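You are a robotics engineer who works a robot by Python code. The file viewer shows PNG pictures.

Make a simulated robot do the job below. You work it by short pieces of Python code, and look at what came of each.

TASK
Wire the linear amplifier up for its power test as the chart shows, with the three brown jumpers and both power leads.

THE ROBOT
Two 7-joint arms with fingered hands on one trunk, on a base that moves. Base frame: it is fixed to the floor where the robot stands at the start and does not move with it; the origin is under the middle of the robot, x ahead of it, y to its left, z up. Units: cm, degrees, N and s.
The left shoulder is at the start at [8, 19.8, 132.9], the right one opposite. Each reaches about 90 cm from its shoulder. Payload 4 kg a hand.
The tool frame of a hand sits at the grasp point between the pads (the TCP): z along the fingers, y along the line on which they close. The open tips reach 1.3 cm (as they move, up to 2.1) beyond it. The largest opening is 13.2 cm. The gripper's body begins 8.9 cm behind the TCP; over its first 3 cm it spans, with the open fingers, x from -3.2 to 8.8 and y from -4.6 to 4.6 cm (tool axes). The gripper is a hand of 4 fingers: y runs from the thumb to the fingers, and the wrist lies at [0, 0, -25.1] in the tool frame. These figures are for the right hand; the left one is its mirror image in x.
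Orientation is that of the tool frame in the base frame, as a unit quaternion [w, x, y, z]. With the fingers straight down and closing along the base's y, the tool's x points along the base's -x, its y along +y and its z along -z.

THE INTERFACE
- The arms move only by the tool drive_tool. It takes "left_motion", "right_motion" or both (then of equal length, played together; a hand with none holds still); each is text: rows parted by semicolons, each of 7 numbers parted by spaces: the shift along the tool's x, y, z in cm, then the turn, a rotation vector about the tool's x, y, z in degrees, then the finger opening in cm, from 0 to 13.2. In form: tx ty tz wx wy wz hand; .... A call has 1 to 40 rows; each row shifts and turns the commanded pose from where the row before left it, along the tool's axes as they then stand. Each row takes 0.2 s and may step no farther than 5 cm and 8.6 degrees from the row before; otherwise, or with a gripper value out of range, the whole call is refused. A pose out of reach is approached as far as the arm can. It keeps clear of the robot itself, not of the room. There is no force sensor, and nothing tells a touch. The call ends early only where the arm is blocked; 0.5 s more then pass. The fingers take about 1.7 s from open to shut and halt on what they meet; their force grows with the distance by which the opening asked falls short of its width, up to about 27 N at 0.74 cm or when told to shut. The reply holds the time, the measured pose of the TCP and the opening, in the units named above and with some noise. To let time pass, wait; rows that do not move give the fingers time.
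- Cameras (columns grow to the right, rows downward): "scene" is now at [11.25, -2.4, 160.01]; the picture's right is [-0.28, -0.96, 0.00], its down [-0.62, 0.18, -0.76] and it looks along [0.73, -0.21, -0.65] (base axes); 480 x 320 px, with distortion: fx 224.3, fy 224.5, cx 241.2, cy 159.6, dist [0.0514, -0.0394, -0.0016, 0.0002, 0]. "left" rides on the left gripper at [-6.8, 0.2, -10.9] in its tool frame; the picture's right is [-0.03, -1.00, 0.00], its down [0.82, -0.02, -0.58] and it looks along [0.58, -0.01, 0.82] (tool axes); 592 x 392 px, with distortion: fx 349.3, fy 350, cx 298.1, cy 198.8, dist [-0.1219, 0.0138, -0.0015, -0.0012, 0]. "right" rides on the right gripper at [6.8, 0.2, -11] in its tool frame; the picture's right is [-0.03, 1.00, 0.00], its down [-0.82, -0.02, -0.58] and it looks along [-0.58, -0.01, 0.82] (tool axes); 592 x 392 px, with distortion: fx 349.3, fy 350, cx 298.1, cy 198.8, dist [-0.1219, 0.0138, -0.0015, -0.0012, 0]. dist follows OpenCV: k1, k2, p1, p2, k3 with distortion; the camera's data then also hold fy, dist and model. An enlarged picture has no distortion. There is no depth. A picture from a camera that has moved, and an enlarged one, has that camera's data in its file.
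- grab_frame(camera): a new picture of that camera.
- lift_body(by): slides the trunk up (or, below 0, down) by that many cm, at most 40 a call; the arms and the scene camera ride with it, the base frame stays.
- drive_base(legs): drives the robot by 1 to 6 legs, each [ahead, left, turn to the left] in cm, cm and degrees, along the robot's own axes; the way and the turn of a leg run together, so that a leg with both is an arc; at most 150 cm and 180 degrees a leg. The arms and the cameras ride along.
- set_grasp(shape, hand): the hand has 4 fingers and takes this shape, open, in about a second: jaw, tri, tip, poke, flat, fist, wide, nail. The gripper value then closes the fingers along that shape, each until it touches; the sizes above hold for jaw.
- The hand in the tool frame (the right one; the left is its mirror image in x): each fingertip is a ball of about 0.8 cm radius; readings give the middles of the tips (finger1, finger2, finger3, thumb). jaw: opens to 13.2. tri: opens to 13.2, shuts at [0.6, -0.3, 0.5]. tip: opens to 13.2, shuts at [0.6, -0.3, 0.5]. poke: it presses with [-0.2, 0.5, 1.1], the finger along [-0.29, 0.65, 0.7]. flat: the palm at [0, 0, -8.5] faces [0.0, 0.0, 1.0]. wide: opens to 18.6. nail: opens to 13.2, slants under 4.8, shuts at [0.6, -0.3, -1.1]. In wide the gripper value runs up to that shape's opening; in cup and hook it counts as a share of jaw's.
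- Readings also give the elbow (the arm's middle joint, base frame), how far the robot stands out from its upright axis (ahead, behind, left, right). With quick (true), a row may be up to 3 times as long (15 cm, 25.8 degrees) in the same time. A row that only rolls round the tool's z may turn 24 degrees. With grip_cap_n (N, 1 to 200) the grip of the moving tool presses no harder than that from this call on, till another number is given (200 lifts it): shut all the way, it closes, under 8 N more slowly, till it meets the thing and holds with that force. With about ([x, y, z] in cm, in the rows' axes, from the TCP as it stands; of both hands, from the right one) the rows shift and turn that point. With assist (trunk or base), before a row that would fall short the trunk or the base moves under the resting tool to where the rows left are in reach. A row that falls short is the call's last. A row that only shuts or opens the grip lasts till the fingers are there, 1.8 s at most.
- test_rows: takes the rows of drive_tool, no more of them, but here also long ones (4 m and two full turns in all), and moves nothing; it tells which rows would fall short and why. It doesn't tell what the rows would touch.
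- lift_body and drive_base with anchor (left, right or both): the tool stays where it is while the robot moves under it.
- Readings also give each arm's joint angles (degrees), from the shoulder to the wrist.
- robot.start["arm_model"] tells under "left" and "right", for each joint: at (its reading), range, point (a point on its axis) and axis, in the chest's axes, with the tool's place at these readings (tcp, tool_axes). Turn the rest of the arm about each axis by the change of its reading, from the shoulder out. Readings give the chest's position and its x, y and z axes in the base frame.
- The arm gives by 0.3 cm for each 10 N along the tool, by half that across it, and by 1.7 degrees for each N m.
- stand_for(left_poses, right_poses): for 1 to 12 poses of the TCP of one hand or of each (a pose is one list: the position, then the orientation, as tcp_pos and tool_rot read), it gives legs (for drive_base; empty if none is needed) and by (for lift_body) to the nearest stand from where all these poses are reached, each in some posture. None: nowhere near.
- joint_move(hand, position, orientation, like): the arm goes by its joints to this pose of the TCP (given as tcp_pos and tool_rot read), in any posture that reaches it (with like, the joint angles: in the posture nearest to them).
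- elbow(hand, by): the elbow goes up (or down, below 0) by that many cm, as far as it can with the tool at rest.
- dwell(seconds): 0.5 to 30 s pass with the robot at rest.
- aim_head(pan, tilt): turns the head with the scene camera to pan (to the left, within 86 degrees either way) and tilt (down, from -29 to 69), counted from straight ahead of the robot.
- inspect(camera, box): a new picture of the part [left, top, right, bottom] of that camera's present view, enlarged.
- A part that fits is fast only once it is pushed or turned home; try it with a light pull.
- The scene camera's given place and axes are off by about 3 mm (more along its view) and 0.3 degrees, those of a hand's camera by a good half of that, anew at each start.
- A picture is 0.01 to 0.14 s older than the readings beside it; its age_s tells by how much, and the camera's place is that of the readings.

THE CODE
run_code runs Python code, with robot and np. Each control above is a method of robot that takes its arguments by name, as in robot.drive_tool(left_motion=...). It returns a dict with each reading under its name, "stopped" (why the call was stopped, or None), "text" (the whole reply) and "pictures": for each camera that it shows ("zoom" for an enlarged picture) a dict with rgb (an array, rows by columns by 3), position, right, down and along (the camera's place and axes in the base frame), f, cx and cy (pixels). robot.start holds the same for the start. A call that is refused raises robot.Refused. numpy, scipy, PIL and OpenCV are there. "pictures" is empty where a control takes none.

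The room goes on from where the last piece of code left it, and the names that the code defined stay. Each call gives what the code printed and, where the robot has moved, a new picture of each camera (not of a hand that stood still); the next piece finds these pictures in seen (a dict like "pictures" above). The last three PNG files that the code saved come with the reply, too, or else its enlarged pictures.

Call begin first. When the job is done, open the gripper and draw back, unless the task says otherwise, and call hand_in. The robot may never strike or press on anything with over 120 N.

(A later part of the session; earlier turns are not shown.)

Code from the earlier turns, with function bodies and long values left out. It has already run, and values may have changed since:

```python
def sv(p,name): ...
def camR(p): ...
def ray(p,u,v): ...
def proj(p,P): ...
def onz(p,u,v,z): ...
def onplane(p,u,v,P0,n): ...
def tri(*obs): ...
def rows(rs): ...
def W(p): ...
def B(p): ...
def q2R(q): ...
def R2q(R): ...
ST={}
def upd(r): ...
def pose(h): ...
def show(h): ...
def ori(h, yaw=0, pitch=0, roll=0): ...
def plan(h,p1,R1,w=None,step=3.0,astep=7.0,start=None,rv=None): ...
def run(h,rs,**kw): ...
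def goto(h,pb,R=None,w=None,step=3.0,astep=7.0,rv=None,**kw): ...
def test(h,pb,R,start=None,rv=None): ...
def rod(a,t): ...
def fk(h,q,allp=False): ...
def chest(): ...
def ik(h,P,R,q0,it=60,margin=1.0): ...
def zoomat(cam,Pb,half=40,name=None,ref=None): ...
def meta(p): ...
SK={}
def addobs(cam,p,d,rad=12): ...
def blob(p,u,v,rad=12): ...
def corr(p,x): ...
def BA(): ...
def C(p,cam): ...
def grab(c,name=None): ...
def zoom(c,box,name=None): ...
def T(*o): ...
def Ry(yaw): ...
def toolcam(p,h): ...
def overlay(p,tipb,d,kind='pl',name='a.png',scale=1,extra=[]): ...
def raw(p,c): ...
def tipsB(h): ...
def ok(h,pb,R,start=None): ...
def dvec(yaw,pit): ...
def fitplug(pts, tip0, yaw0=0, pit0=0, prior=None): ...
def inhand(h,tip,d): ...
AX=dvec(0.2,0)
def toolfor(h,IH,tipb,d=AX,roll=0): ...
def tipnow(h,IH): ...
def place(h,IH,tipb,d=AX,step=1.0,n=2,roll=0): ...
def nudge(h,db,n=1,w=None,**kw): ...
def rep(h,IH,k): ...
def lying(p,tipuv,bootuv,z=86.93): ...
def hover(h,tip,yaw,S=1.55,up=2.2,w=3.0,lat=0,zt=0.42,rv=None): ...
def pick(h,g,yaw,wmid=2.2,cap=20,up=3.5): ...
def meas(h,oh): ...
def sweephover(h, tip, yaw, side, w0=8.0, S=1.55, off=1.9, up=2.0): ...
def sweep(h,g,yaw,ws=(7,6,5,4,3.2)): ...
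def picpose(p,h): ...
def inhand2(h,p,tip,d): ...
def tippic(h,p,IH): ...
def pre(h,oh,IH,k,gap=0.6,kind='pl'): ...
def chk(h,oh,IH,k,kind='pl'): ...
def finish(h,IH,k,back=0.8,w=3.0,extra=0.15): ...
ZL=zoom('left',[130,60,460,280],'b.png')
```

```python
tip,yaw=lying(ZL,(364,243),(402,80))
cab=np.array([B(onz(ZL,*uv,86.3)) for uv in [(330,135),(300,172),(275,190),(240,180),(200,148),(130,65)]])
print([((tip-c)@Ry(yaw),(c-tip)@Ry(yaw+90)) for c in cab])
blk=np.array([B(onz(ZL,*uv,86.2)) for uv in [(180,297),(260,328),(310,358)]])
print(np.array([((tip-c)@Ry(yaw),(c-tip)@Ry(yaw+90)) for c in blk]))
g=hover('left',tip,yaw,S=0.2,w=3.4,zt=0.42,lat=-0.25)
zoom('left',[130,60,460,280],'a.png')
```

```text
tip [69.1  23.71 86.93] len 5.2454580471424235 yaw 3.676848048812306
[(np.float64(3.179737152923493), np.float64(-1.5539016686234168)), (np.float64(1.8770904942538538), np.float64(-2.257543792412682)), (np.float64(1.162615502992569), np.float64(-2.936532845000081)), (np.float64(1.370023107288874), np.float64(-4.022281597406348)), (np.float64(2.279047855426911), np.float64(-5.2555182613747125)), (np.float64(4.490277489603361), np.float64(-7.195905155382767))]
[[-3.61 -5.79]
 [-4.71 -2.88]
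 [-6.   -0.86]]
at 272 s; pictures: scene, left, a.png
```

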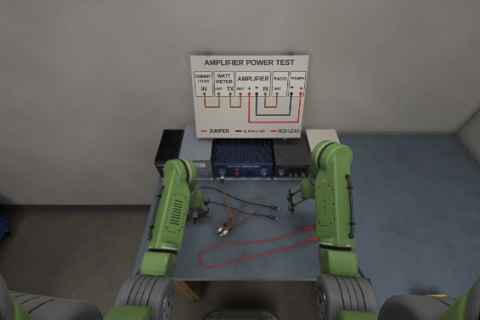

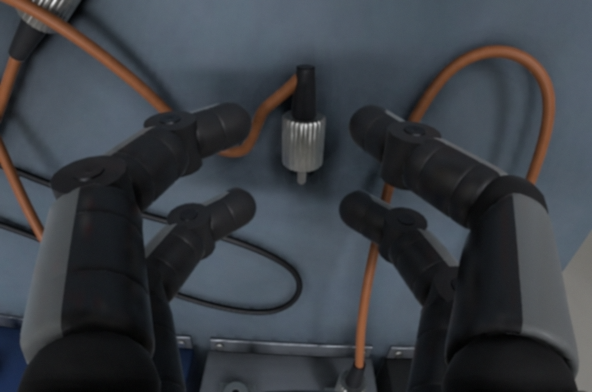

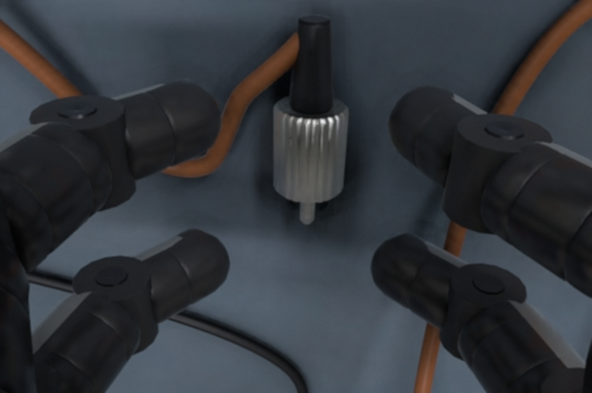

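```python
g=g+Ry(yaw)*0.2+Ry(yaw+90)*(-0.1)
goto('left',g+[0,0,0.6],ori('left',yaw),step=0.7)
goto('left',g,ori('left',yaw),step=0.7)
nudge('left',-Ry(yaw)*2,n=5)
zoom('left',[130,60,460,280],'a.png')
nudge('left',-Ry(yaw)*2,n=5)
zoom('left',[130,60,460,280],'b.png')
nudge('left',[0,0,3],n=3)
nudge('left',Ry(yaw)*2,n=2)
ZL=zoom('left',[130,60,460,280],'c.png')
```

```text
at 279 s; pictures: scene, left, a.png, b.png, c.png
```

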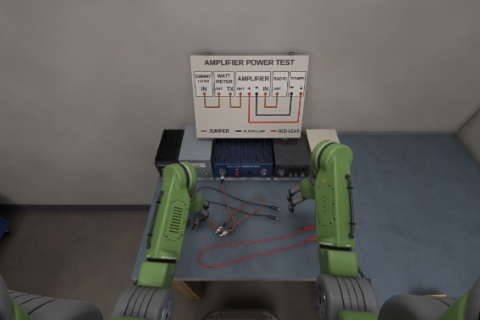

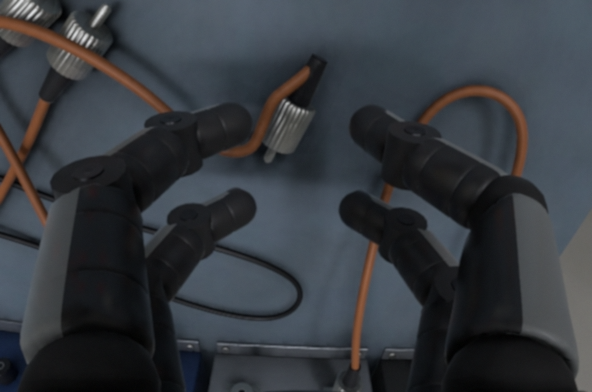

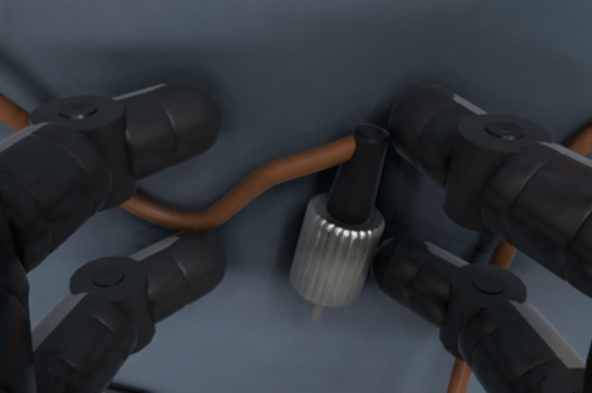

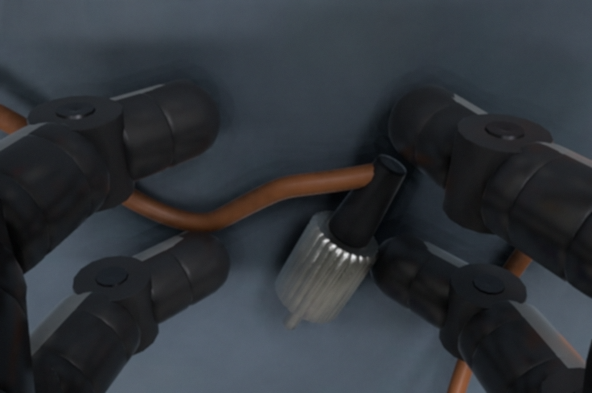

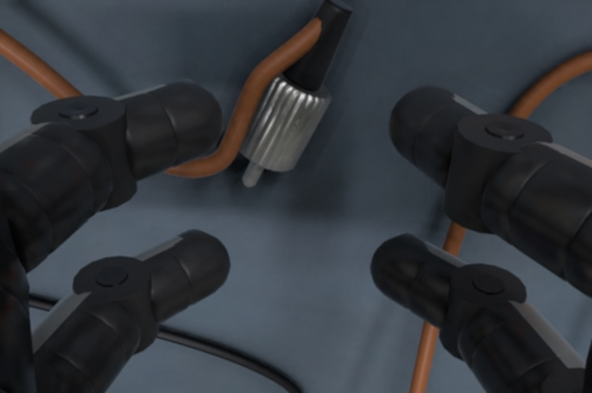

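```python
goto('left',[64.5,22,92],ori('left',-15),w=6,step=1.5)
ZL=zoomat('left',[65,23,87],75,'a.png')
goto('right',[65,6,94],ori('right',84,20),step=2,astep=6)
ZR=zoomat('right',[65,22,87],60,'b.png')
```

```text
at 283 s; pictures: scene, right, left, a.png, b.png
```

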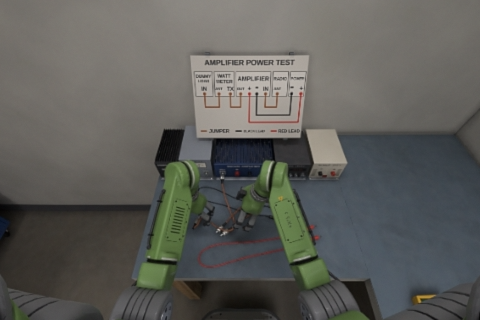

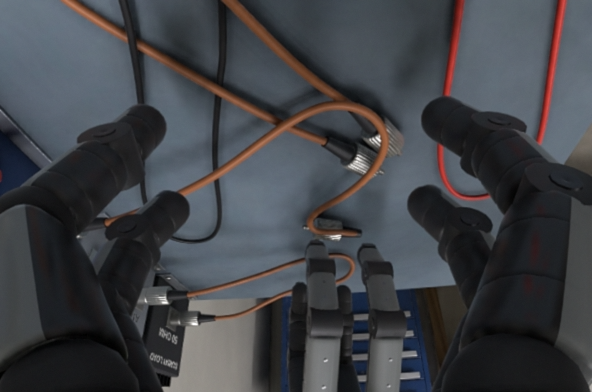

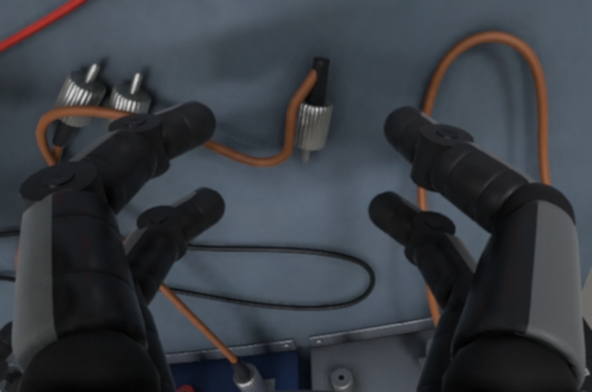

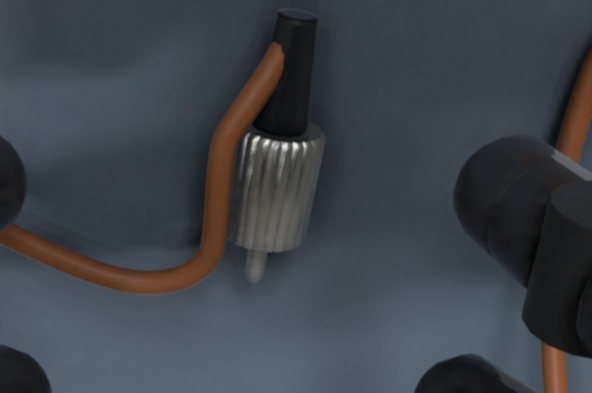

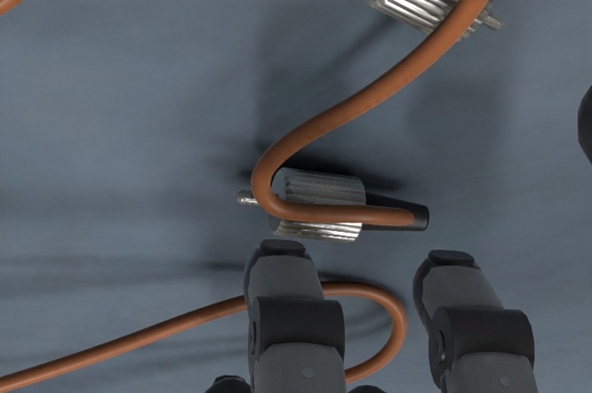

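```python
tip,e=T((ZL,254,282),(ZR,237,198));bt,e2=T((ZL,298,16),(ZR,427,218));print(tip,e,bt,e2)
yaw=np.degrees(np.arctan2(*(tip-bt)[[1,0]]));print(yaw)
cl=np.array([(276,50),(228,130),(216,200),(208,255),(180,279),(140,281),(70,263),(5,234)],float)
cr=np.array([(412,217),(360,215),(300,212),(275,208),(262,185),(275,155),(320,125),(375,95),(430,52),(470,10)],float)
crd=np.vstack([np.linspace(cr[i],cr[i+1],10) for i in range(len(cr)-1)])
for uv in cl:
    best=min((T((ZL,*uv),(ZR,*w)) for w in crd),key=lambda x:x[1][0]);c=best[0]
    print(uv,np.array([(tip-c)@Ry(yaw),(c-tip)@Ry(yaw+90),c[2]-86]),best[1][0].round(2))
```

```text
[66.52 21.86 87.09] [0. 0.] [61.53 23.76 87.05] [0.05 0.05]
-20.897388266952213
[276.  50.] [ 4.7  -0.26  1.2 ] 0.02
[228. 130.] [ 2.34 -0.85 -1.15] 0.01
[216. 200.] [ 2.09 -1.03  1.86] 0.03
[208. 255.] [ 0.94 -1.05  1.89] 0.01
[180. 279.] [ 0.54 -1.55  2.2 ] 0.04
[140. 281.] [ 0.12 -2.31  1.8 ] 0.01
[ 70. 263.] [ 1.21 -3.49  3.3 ] 0.01
[  5. 234.] [ 1.91 -4.5   3.82] 0.01
at 283 s; pictures: none, as the robot has not moved
```

```python
tip[2]=86.93
g=hover('left',tip,yaw,S=-1.0,w=3.0,zt=0.45,lat=-0.1,up=4.5)
goto('left',g+[0,0,1.5],ori('left',yaw),step=0.7)
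zoom('left',[130,40,460,260],'a.png')
goto('left',g,ori('left',yaw),step=0.5)
zoom('left',[130,40,460,260],'b.png')
ZR=zoomat('right',[65,22,87],60,'c.png')
```

```text
at 287 s; pictures: scene, left, a.png, b.png, c.png
```

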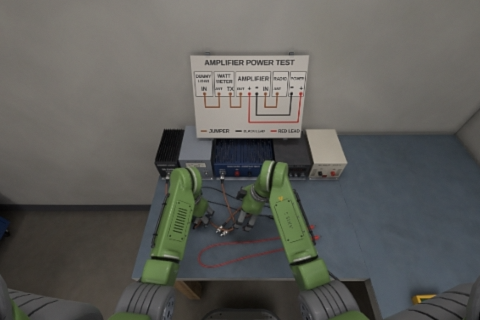

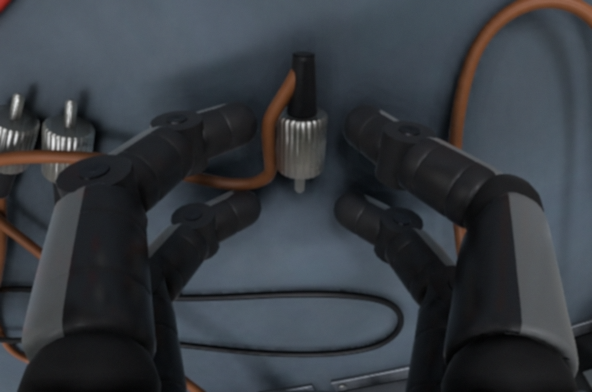

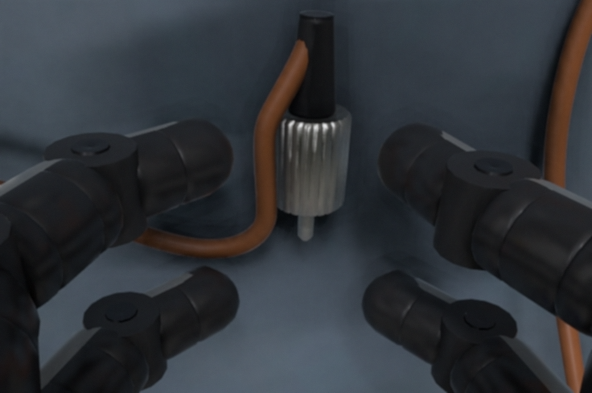

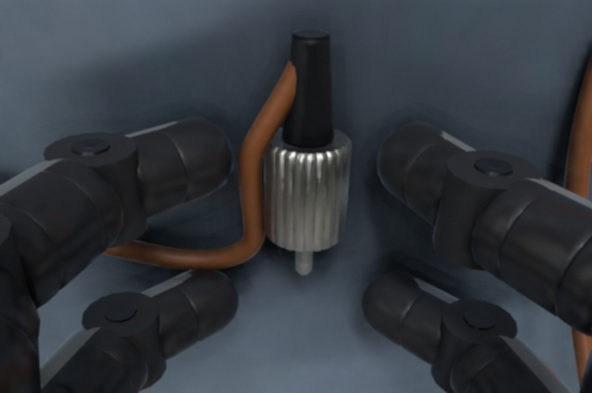

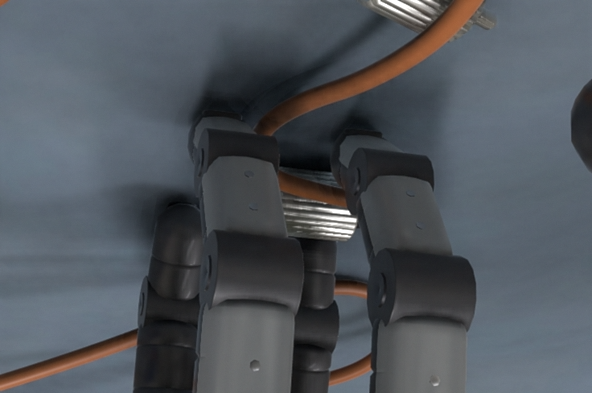

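```python
nudge('left',-Ry(yaw)*1.4,n=4)
zoom('left',[130,60,460,280],'a.png')
nudge('left',-Ry(yaw)*1.4,n=4)
ZL=zoom('left',[130,60,460,280],'b.png')
```

```text
at 290 s; pictures: scene, left, a.png, b.png
```

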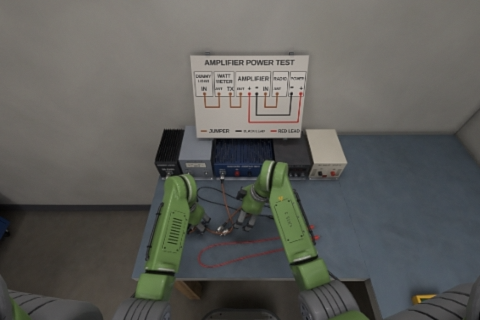

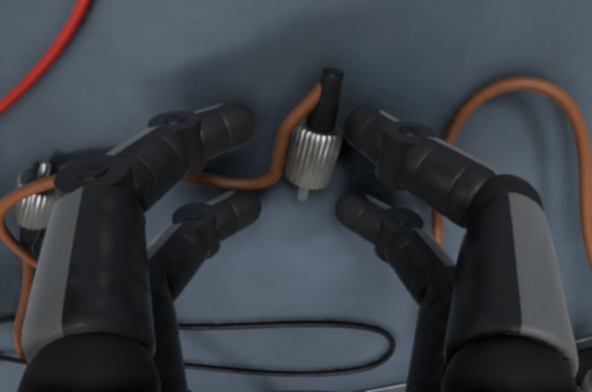

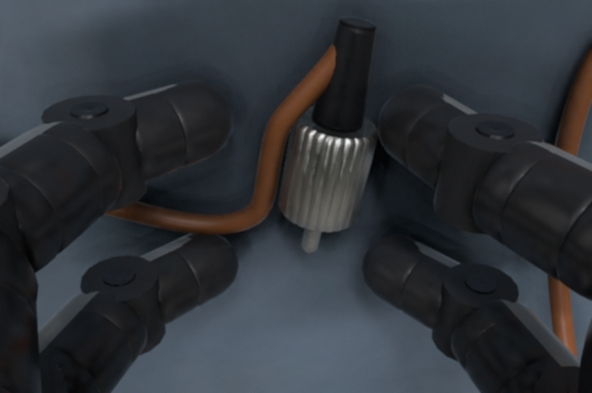

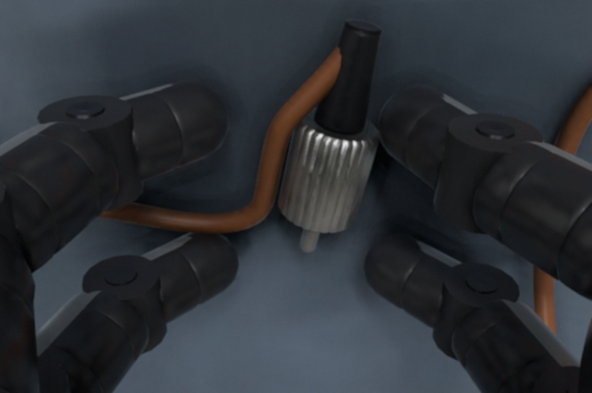

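```python
nudge('left',Ry(yaw)*0.6)
nudge('left',[0,0,5],n=6)
nudge('left',-Ry(yaw)*2.5,n=2,w=6)
ZL=zoomat('left',[63,23,87],75,'a.png')
ZR=zoomat('right',[63,22,87],60,'b.png')
```

```text
at 293 s; pictures: scene, left, a.png, b.png
```

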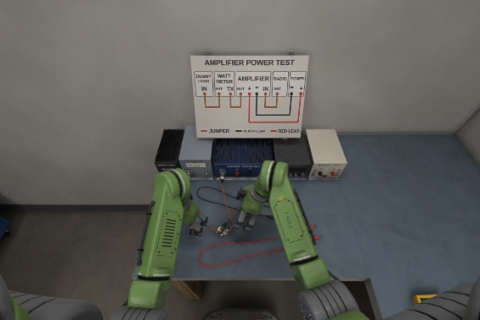

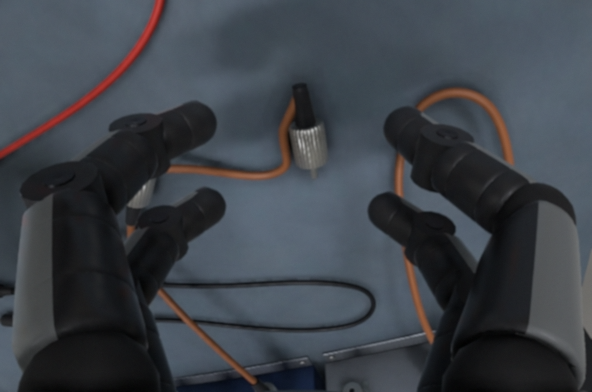

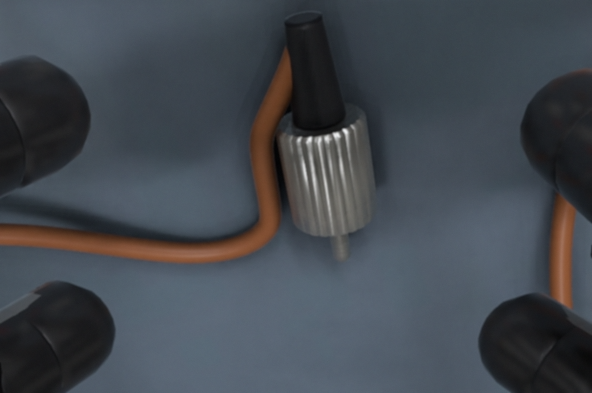

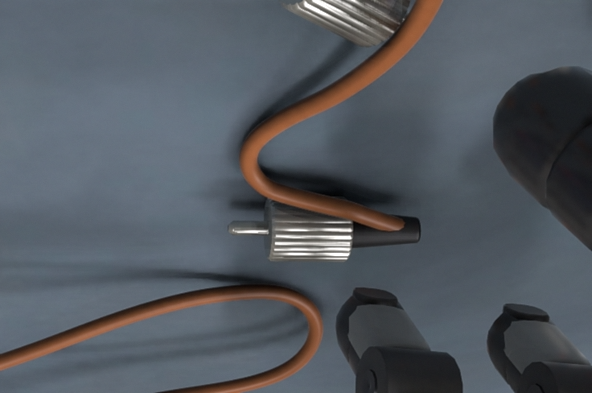

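```python
tip,e=T((ZL,342,260),(ZR,229,228));bt,e2=T((ZL,304,19),(ZR,419,230));print(tip,e,bt,e2)
yaw=np.degrees(np.arctan2(*(tip-bt)[[1,0]]));print(yaw)
cl=np.array([(283,75),(263,130),(267,180),(270,220),(245,245),(190,253),(100,243)],float)
cr=np.array([(400,223),(360,213),(320,203),(280,192),(256,178),(250,155),(265,130),(320,100),(375,62),(420,15)],float)
crd=np.vstack([np.linspace(cr[i],cr[i+1],10) for i in range(len(cr)-1)])
for uv in cl:
    best=min((T((ZL,*uv),(ZR,*w)) for w in crd),key=lambda x:x[1][0]+0.02*abs(x[0][2]-86.6));c=best[0]
    print(uv,np.array([(tip-c)@Ry(yaw),(c-tip)@Ry(yaw+90),c[2]-86]),best[1][0].round(2))
tip[2]=86.93
R=ori('left',yaw,6)
front=tip-Ry(yaw)*1.75+[0,0,0.36]
g=front-B(R@np.array([1.8,0,0.5]))
goto('left',g+[0,0,2.5],R,w=3.0,step=1.5);goto('left',g+[0,0,0.6],R,step=0.7);goto('left',g,R,step=0.7)
print(tipsB('left'))
ZL=zoom('left',[180,90,420,250],'a.png')
```

```text
[64.72 23.48 87.11] [0.02 0.02] [59.48 24.41 87.09] [0.02 0.02]
-10.033954364698564
[283.  75.] [ 4.3  -0.55  1.08] 0.0
[263. 130.] [ 3.3  -1.13  1.18] 0.0
[267. 180.] [ 2.09 -1.28  0.93] 0.01
[270. 220.] [ 0.95 -1.44  0.59] 0.01
[245. 245.] [ 0.47 -2.09  0.67] 0.0
[190. 253.] [ 0.36 -3.37  0.5 ] 0.01
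[100. 243.] [ 1.06 -5.19  0.77] 0.03
[[59.01 22.04 87.13]
 [62.61 21.46 87.31]
 [63.41 25.98 87.37]
 [59.85 26.58 86.99]]
at 295 s; pictures: scene, left, a.png
```

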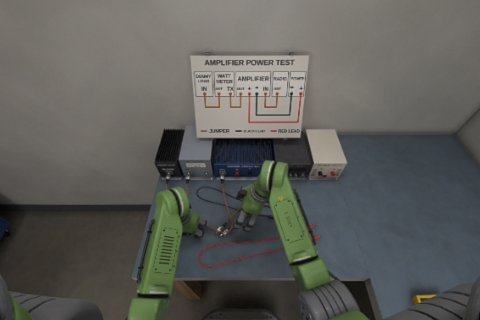

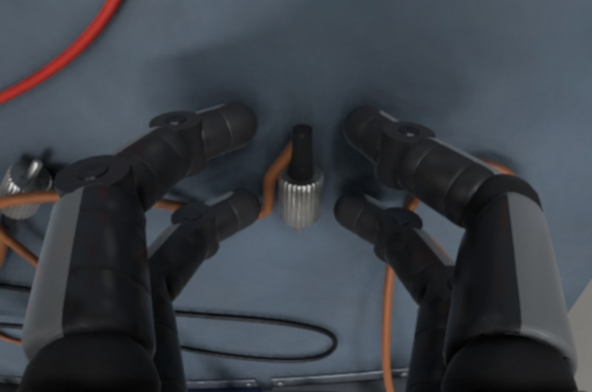

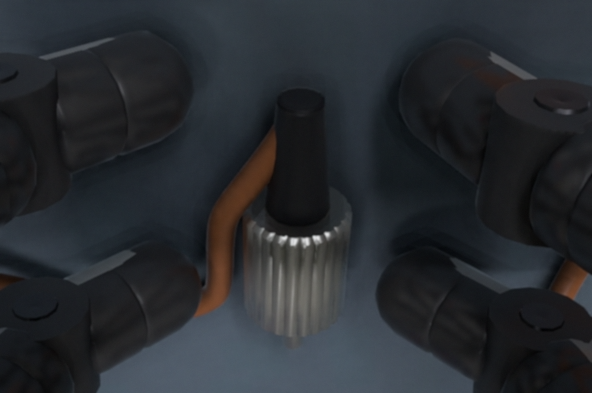

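```python
nudge('left',np.array([0,0,0.7])+Ry(yaw)*0.15+Ry(yaw+90)*0.05)
run('left',[[0,0,0,0,0,0,2.1]]*2)
nudge('left',[0,0,-0.75],n=3)
zoom('left',[180,90,420,250],'a.png')
run('left',[[0,0,0,0,0,0,0]]*2,grip_cap_n=20)
print(ST['left_width'],ST['left_fingertips'])
zoom('left',[180,90,420,250],'b.png')
```

```text
0.78 [[-1.79, 1.19, 0.51], [1.81, 1.46, 0.64], [1.82, -1.65, 0.62], [-1.88, -1.06, 0.6]]
at 299 s; pictures: scene, left, a.png, b.png
```

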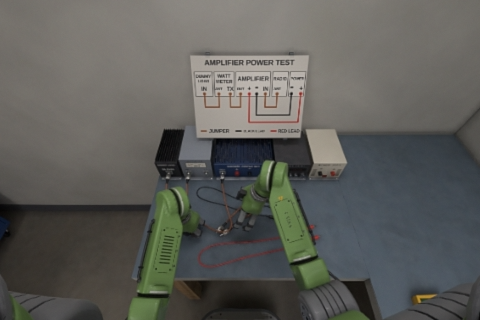

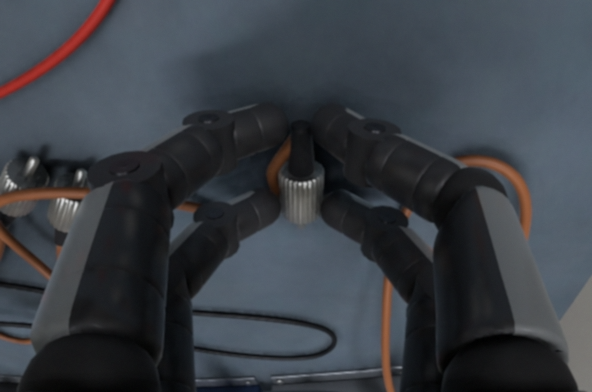

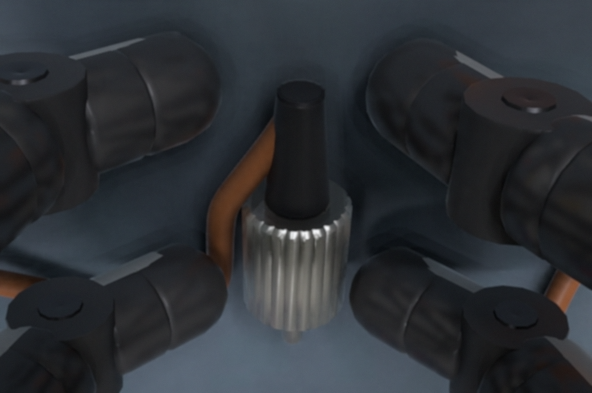

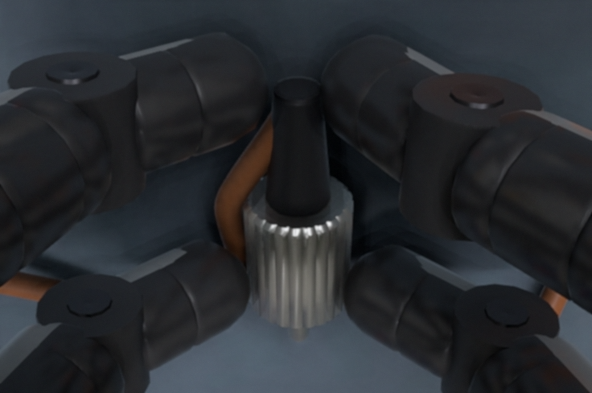

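```python
run('left',[[0,0,0,0,0,0,0]]*3)
nudge('left',[0,0,3.4],n=5)
print(ST['left_width'],ST['left_fingertips'])
goto('right',[73,4,94.5],ori('right',84,22),step=2,astep=6)
goto('left',[68,21,90.9],ori('left',0,6),step=1,astep=4)
upd(robot.dwell(seconds=0.5))
print(ST['left_width'],ST['left_fingertips'])
ZR,ZL=meas('left','right')
```

```text
0.58 [[-1.75, 0.78, 0.37], [1.81, 0.25, 0.06], [1.77, -0.69, 0.16], [-1.93, -0.9, 0.49]]
0.57 [[-1.75, 0.78, 0.37], [1.81, 0.25, 0.06], [1.77, -0.69, 0.16], [-1.93, -0.9, 0.49]]
at 305 s; pictures: scene, right, left, a.png, b.png
```

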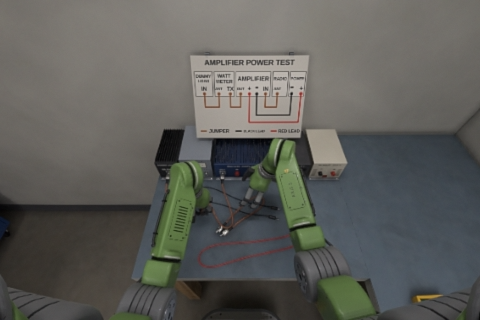

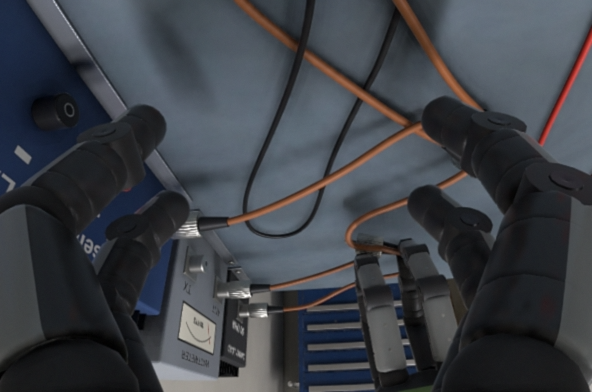

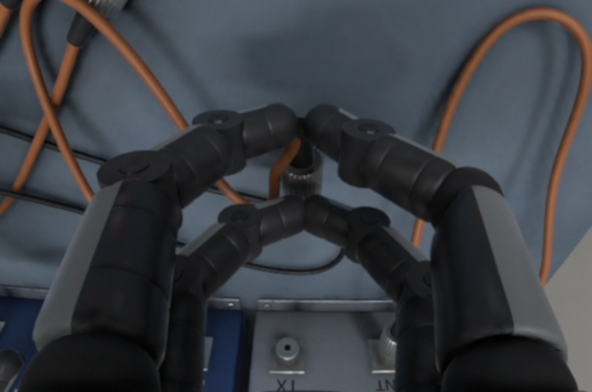

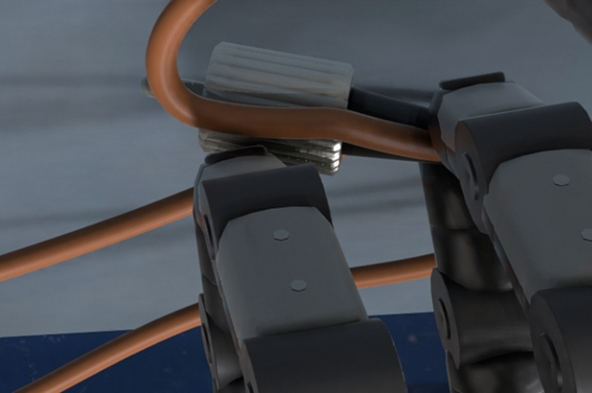

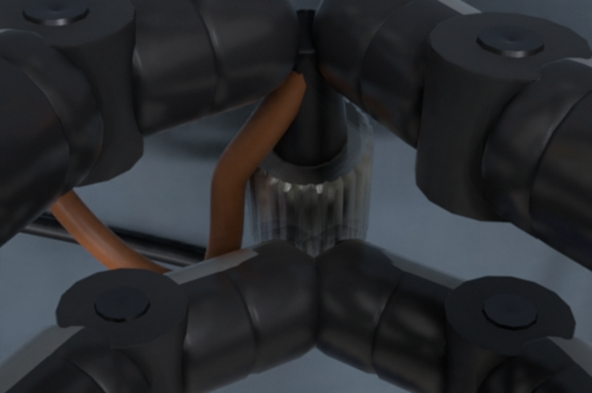

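```python
tip,d=fitplug([(ZR,146,86,0),(ZR,347,119,3.35),(ZR,430,135,None),(ZL,311,146,3.35),(ZL,305,35,None),(ZL,312,230,None)],[71,21,89.5],0,-15)
IH=inhand2('left',ZL,tip,d);print(IH)
overlay(ZR,tip,d,name='a.png');overlay(ZL,tip,d,name='b.png')
```

```text
fit [ 71.03  21.46  88.71   3.68 -17.26] res [-0.11  0.   -0.03  0.08  0.07 -0.04 -0.18 -0.02  0.01]
(array([ 2.86, -0.35,  2.59]), array([ 0.92, -0.06,  0.39]))
at 305 s; pictures: a.png, b.png
```

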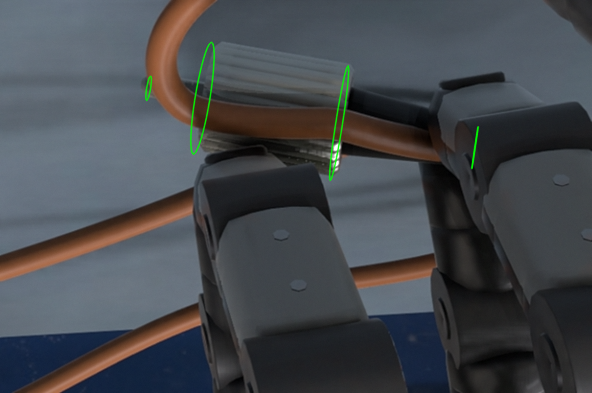

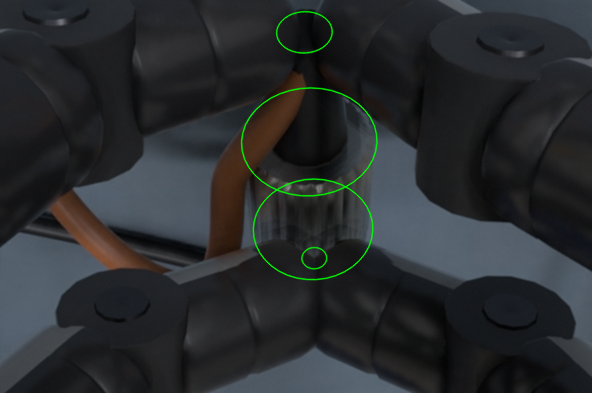

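```python
place('left',IH,[72,20.8,90.4],step=0.8,n=1)
place('left',IH,SK['tx']-AX*2.0,step=0.8,n=2)
upd(robot.dwell(seconds=0.5));show('left')
goto('right',[74,6,94.5],ori('right',100,22),step=2,astep=6)
ZR=zoomat('right',SK['tx']-[3,0,0],45);ZL=zoom('left',[185,120,410,270])
t,d=tippic('left',ZL,IH);print(t-SK['tx'])
overlay(ZR,t,d,name='a.png',extra=[SK['tx']]);overlay(ZL,t,d,name='b.png',extra=[SK['tx']])
```

```text
tip [71.91 20.78 90.4 ] err [-0.09 -0.02 -0.  ] dir [ 0.29 -0.25]
tip [81.13 20.86 90.26] err [ 0.06  0.1  -0.1 ] dir [0.25 0.12]
left B pos [77.45 20.69 91.52] x [ 0.92 -0.06  0.39] z [ 0.39 -0.01 -0.92] w 0.57 j [-7.3, -6.6, 33.3, 77.0, 148.4, 96.6, 64.4] t 310.3
[-1.95  0.11  0.01]
at 311 s; pictures: scene, right, left, a.png, b.png
```

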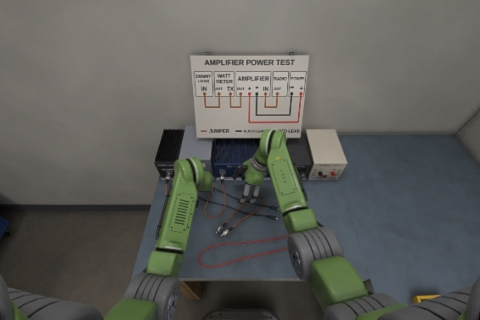

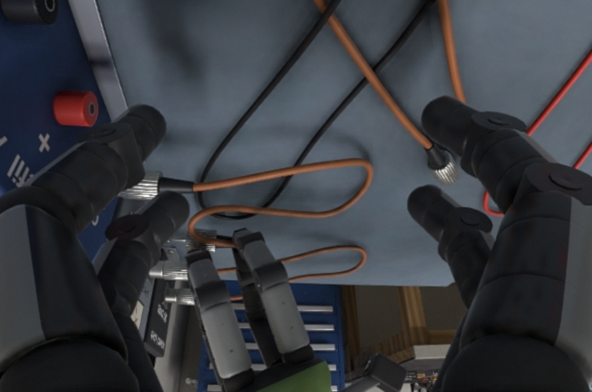

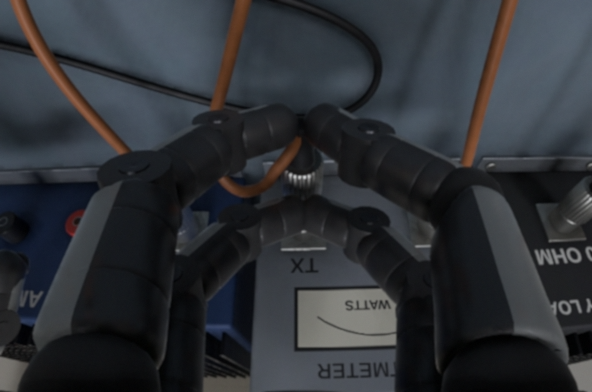

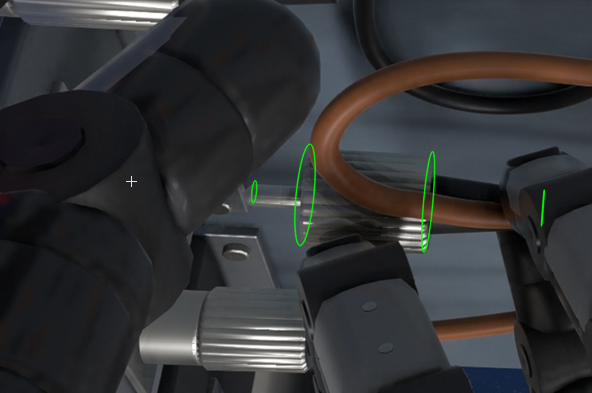

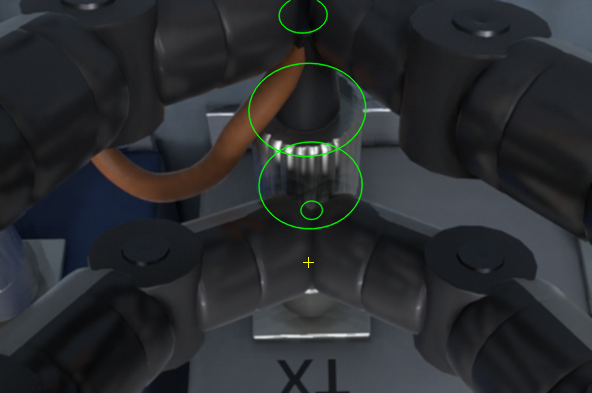

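```python
goto('right',[74,6,94.5],ori('right',88,22),w=11,step=2,astep=6)
nudge('left',[1.2,-0.08,0],n=2)
upd(robot.dwell(seconds=0.5))
ZR=zoomat('right',SK['tx']-[1.5,0,0],36);ZL=zoom('left',[215,140,380,250])
t,d=tippic('left',ZL,IH);print(t-SK['tx'])
fl=[SK['tx']+[1.32,s*1.22,1.22] for s in(-1,1)]
overlay(ZR,t,d,name='a.png',extra=[SK['tx']]+fl);overlay(ZL,t,d,name='b.png',extra=[SK['tx']]+fl)
```

```text
[-0.75 -0.03  0.09]
at 314 s; pictures: scene, right, left, a.png, b.png
```

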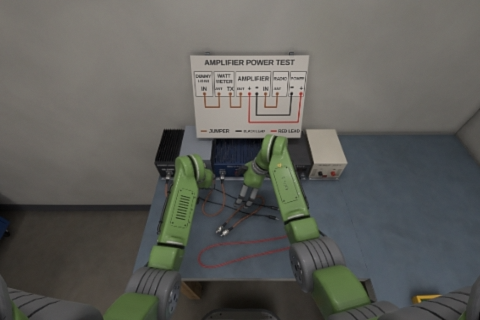

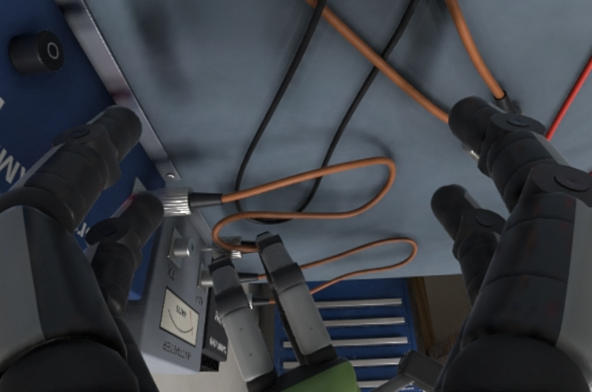

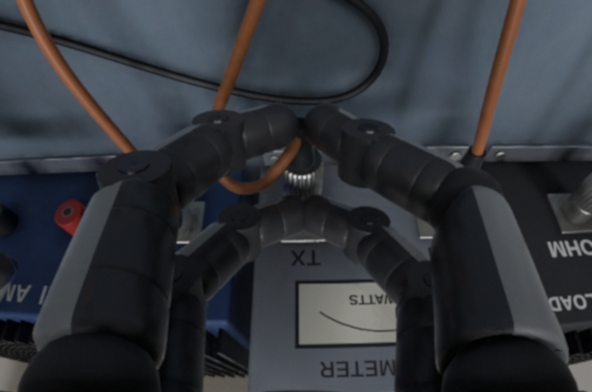

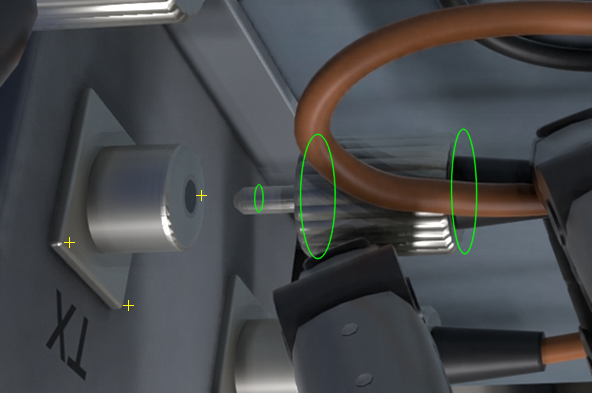

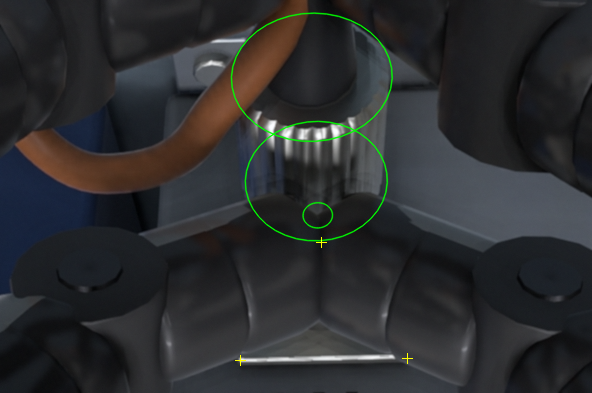

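```python
nudge('left',[0.3,0.02,-0.08]);rep('left',IH,'tx')
for i in range(3):
    nudge('left',AX*0.25);rep('left',IH,'tx')
ZR=zoomat('right',SK['tx']-[1.5,0,0],36,'a.png');ZL=zoom('left',[215,140,380,250],'b.png')
```

```text
tip-socket [-0.64 -0.   -0.12] dir [0.25 0.12] w 0.57
tip-socket [-0.26  0.09 -0.05] dir [0.28 0.11] w 0.57
tip-socket [-0.12  0.04 -0.  ] dir [0.28 0.11] w 0.57
tip-socket [ 0.09  0.03 -0.15] dir [0.28 0.11] w 0.57
at 316 s; pictures: scene, left, a.png, b.png
```

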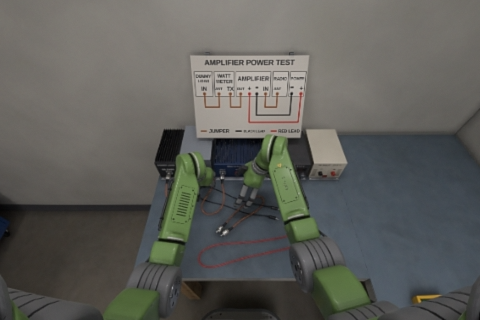

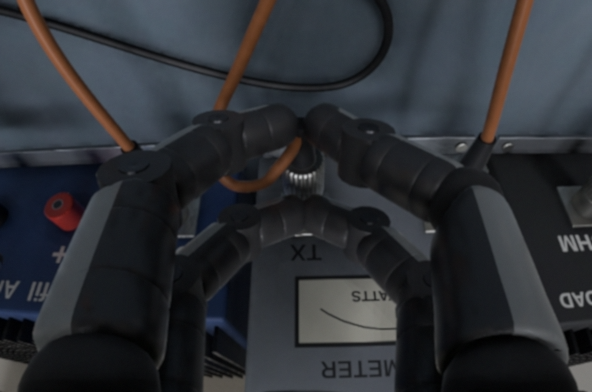

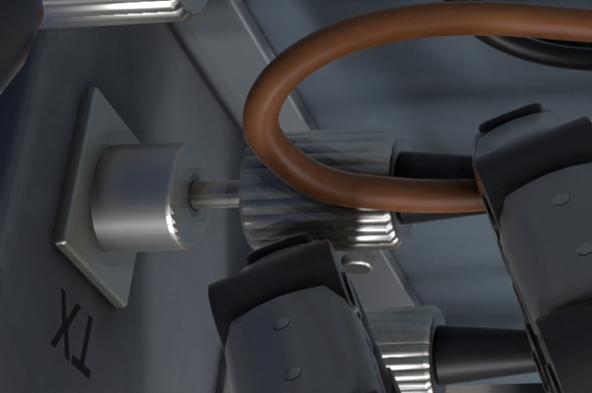

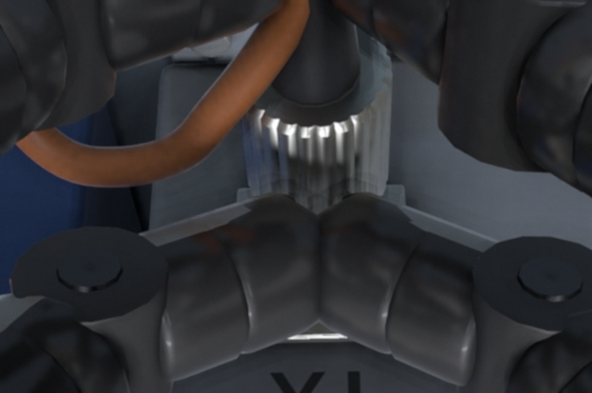

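```python
for i in range(3):
    nudge('left',AX*0.2);rep('left',IH,'tx')
ZR=zoomat('right',SK['tx']-[1.5,0,0],36,'a.png')
for i in range(3):
    nudge('left',AX*0.2);rep('left',IH,'tx')
ZR=zoomat('right',SK['tx']-[1.5,0,0],36,'b.png')
```

```text
tip-socket [ 0.2  -0.    0.07] dir [ 0.4  -0.13] w 0.57
tip-socket [ 0.42  0.11 -0.11] dir [ 0.4  -0.13] w 0.57
tip-socket [ 0.48  0.1  -0.13] dir [ 0.4  -0.13] w 0.57
tip-socket [ 0.47  0.13 -0.11] dir [ 0.27 -0.12] w 0.57
tip-socket [ 0.73  0.09 -0.2 ] dir [ 0.02 -0.22] w 0.57
tip-socket [ 0.95  0.03 -0.23] dir [-0.09 -0.22] w 0.57
at 320 s; pictures: scene, left, a.png, b.png
```

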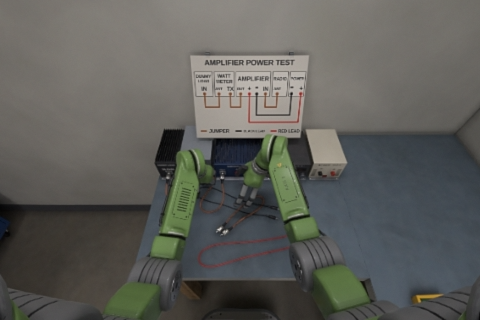

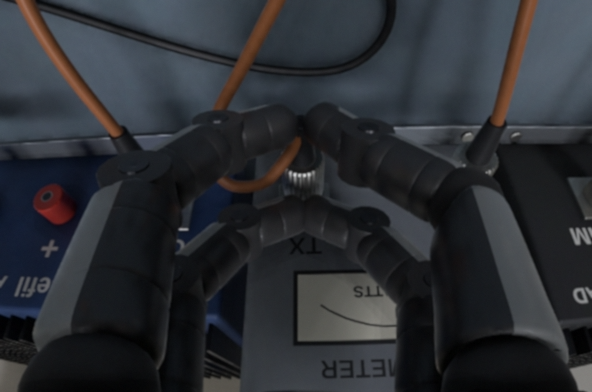

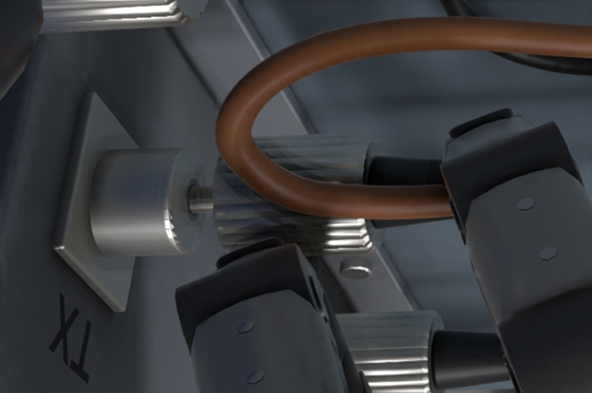

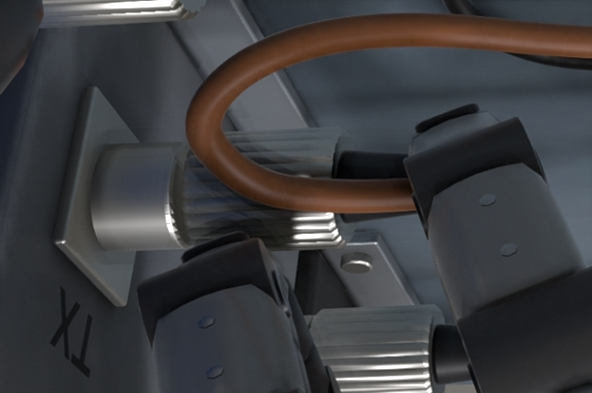

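```python
nudge('left',AX*0.15+[0,0,0.05]);rep('left',IH,'tx')
nudge('left',AX*0.15);rep('left',IH,'tx')
ZR=zoomat('right',SK['tx']-[1.5,0,0],36,'a.png')
nudge('left',-AX*0.7,n=4);rep('left',IH,'tx')
ZR=zoomat('right',SK['tx']-[1.5,0,0],36,'b.png')
nudge('left',AX*0.2)
run('left',[[0,0,0,0,0,0,3.0]]*2);rep('left',IH,'tx')
nudge('left',[-1.0,0,5],n=5)
ZR=zoomat('right',SK['tx']-[3,0,0],50,'c.png')
```

```text
tip-socket [ 1.23 -0.04 -0.21] dir [-0.09 -0.22] w 0.57
tip-socket [ 1.2   0.1  -0.23] dir [ 0.02 -0.22] w 0.57
tip-socket [ 1.01  0.09 -0.12] dir [-0.08  0.11] w 0.57
tip-socket [ 1.24 -0.08 -0.02] dir [-0.09  0.25] w 2.97
at 325 s; pictures: scene, left, a.png, b.png, c.png
```

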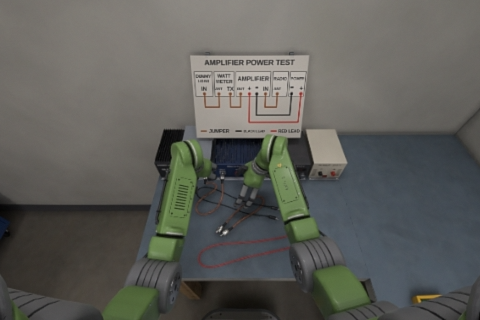

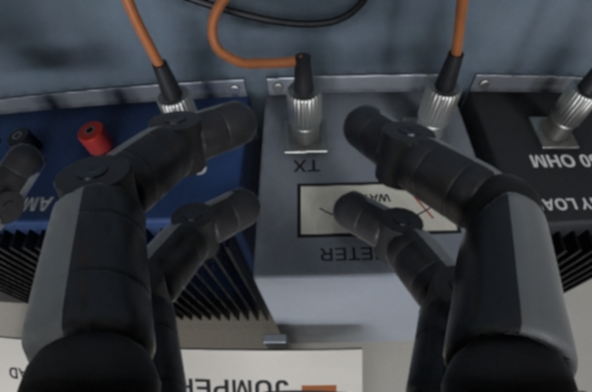

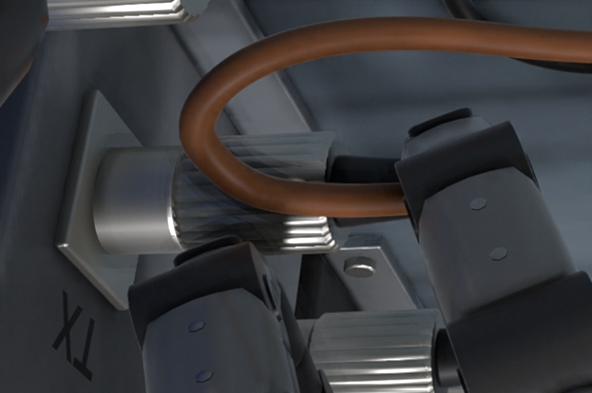

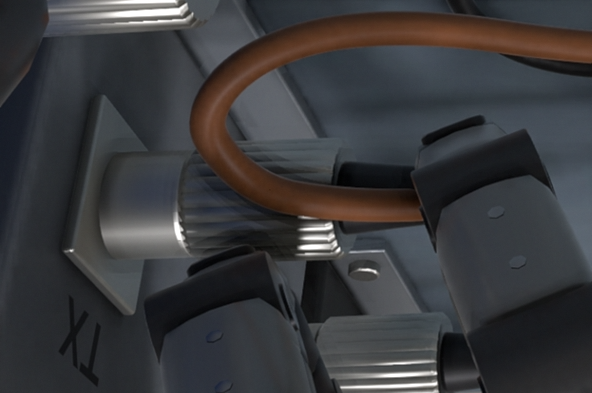

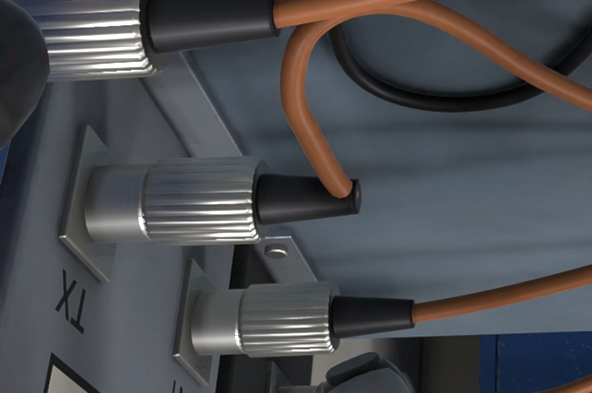

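```python
goto('left',[78.6,20.8,95],ori('left',0,8),w=3.8,step=1.5)
goto('left',[79.2,20.8,90.7],ori('left',0,8),step=0.7)
print(tipsB('left'))
zoom('left',[130,60,460,280],'a.png')
nudge('left',[-3,0,-0.2],n=6)
zoom('left',[130,60,460,280],'b.png')
```

```text
[[77.5  18.12 89.83]
 [81.04 18.06 90.3 ]
 [81.13 23.56 90.29]
 [77.55 23.48 89.84]]
at 329 s; pictures: scene, left, a.png, b.png
```

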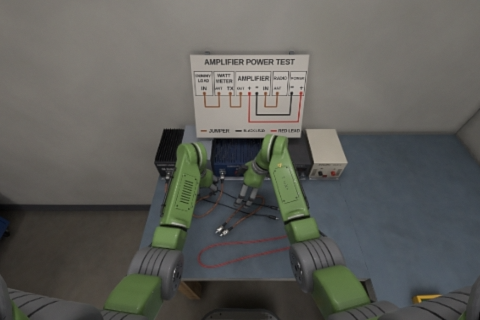

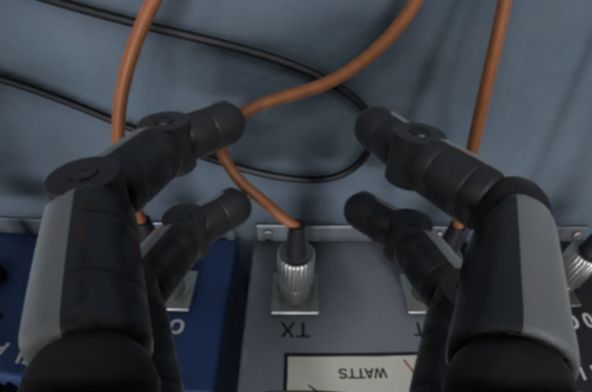

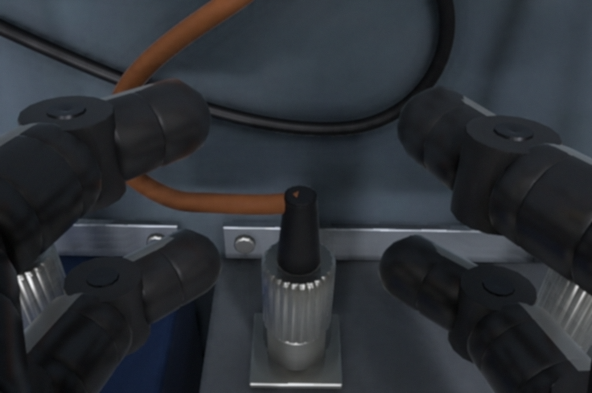

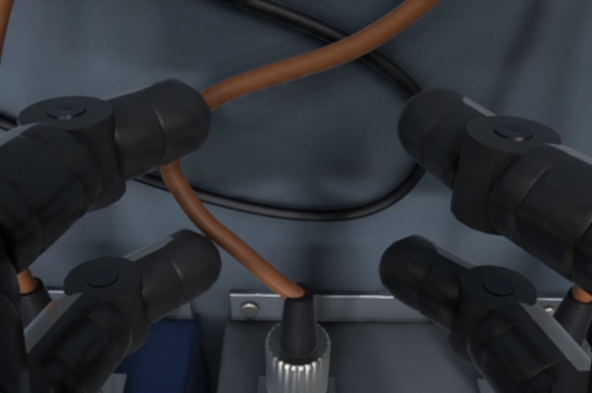

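```python
nudge('left',[-1.5,1.2,-0.2],n=4)
zoom('left',[130,60,460,280],'a.png')
nudge('left',[0,-0.6,5],n=5,w=4.5)
goto('left',[70,22,98],ori('left',0,5),w=9,step=1.5)
ZR=zoomat('right',SK['tx']-[5,0,0],70,'c.png')
```

```text
at 333 s; pictures: scene, left, a.png, c.png
```

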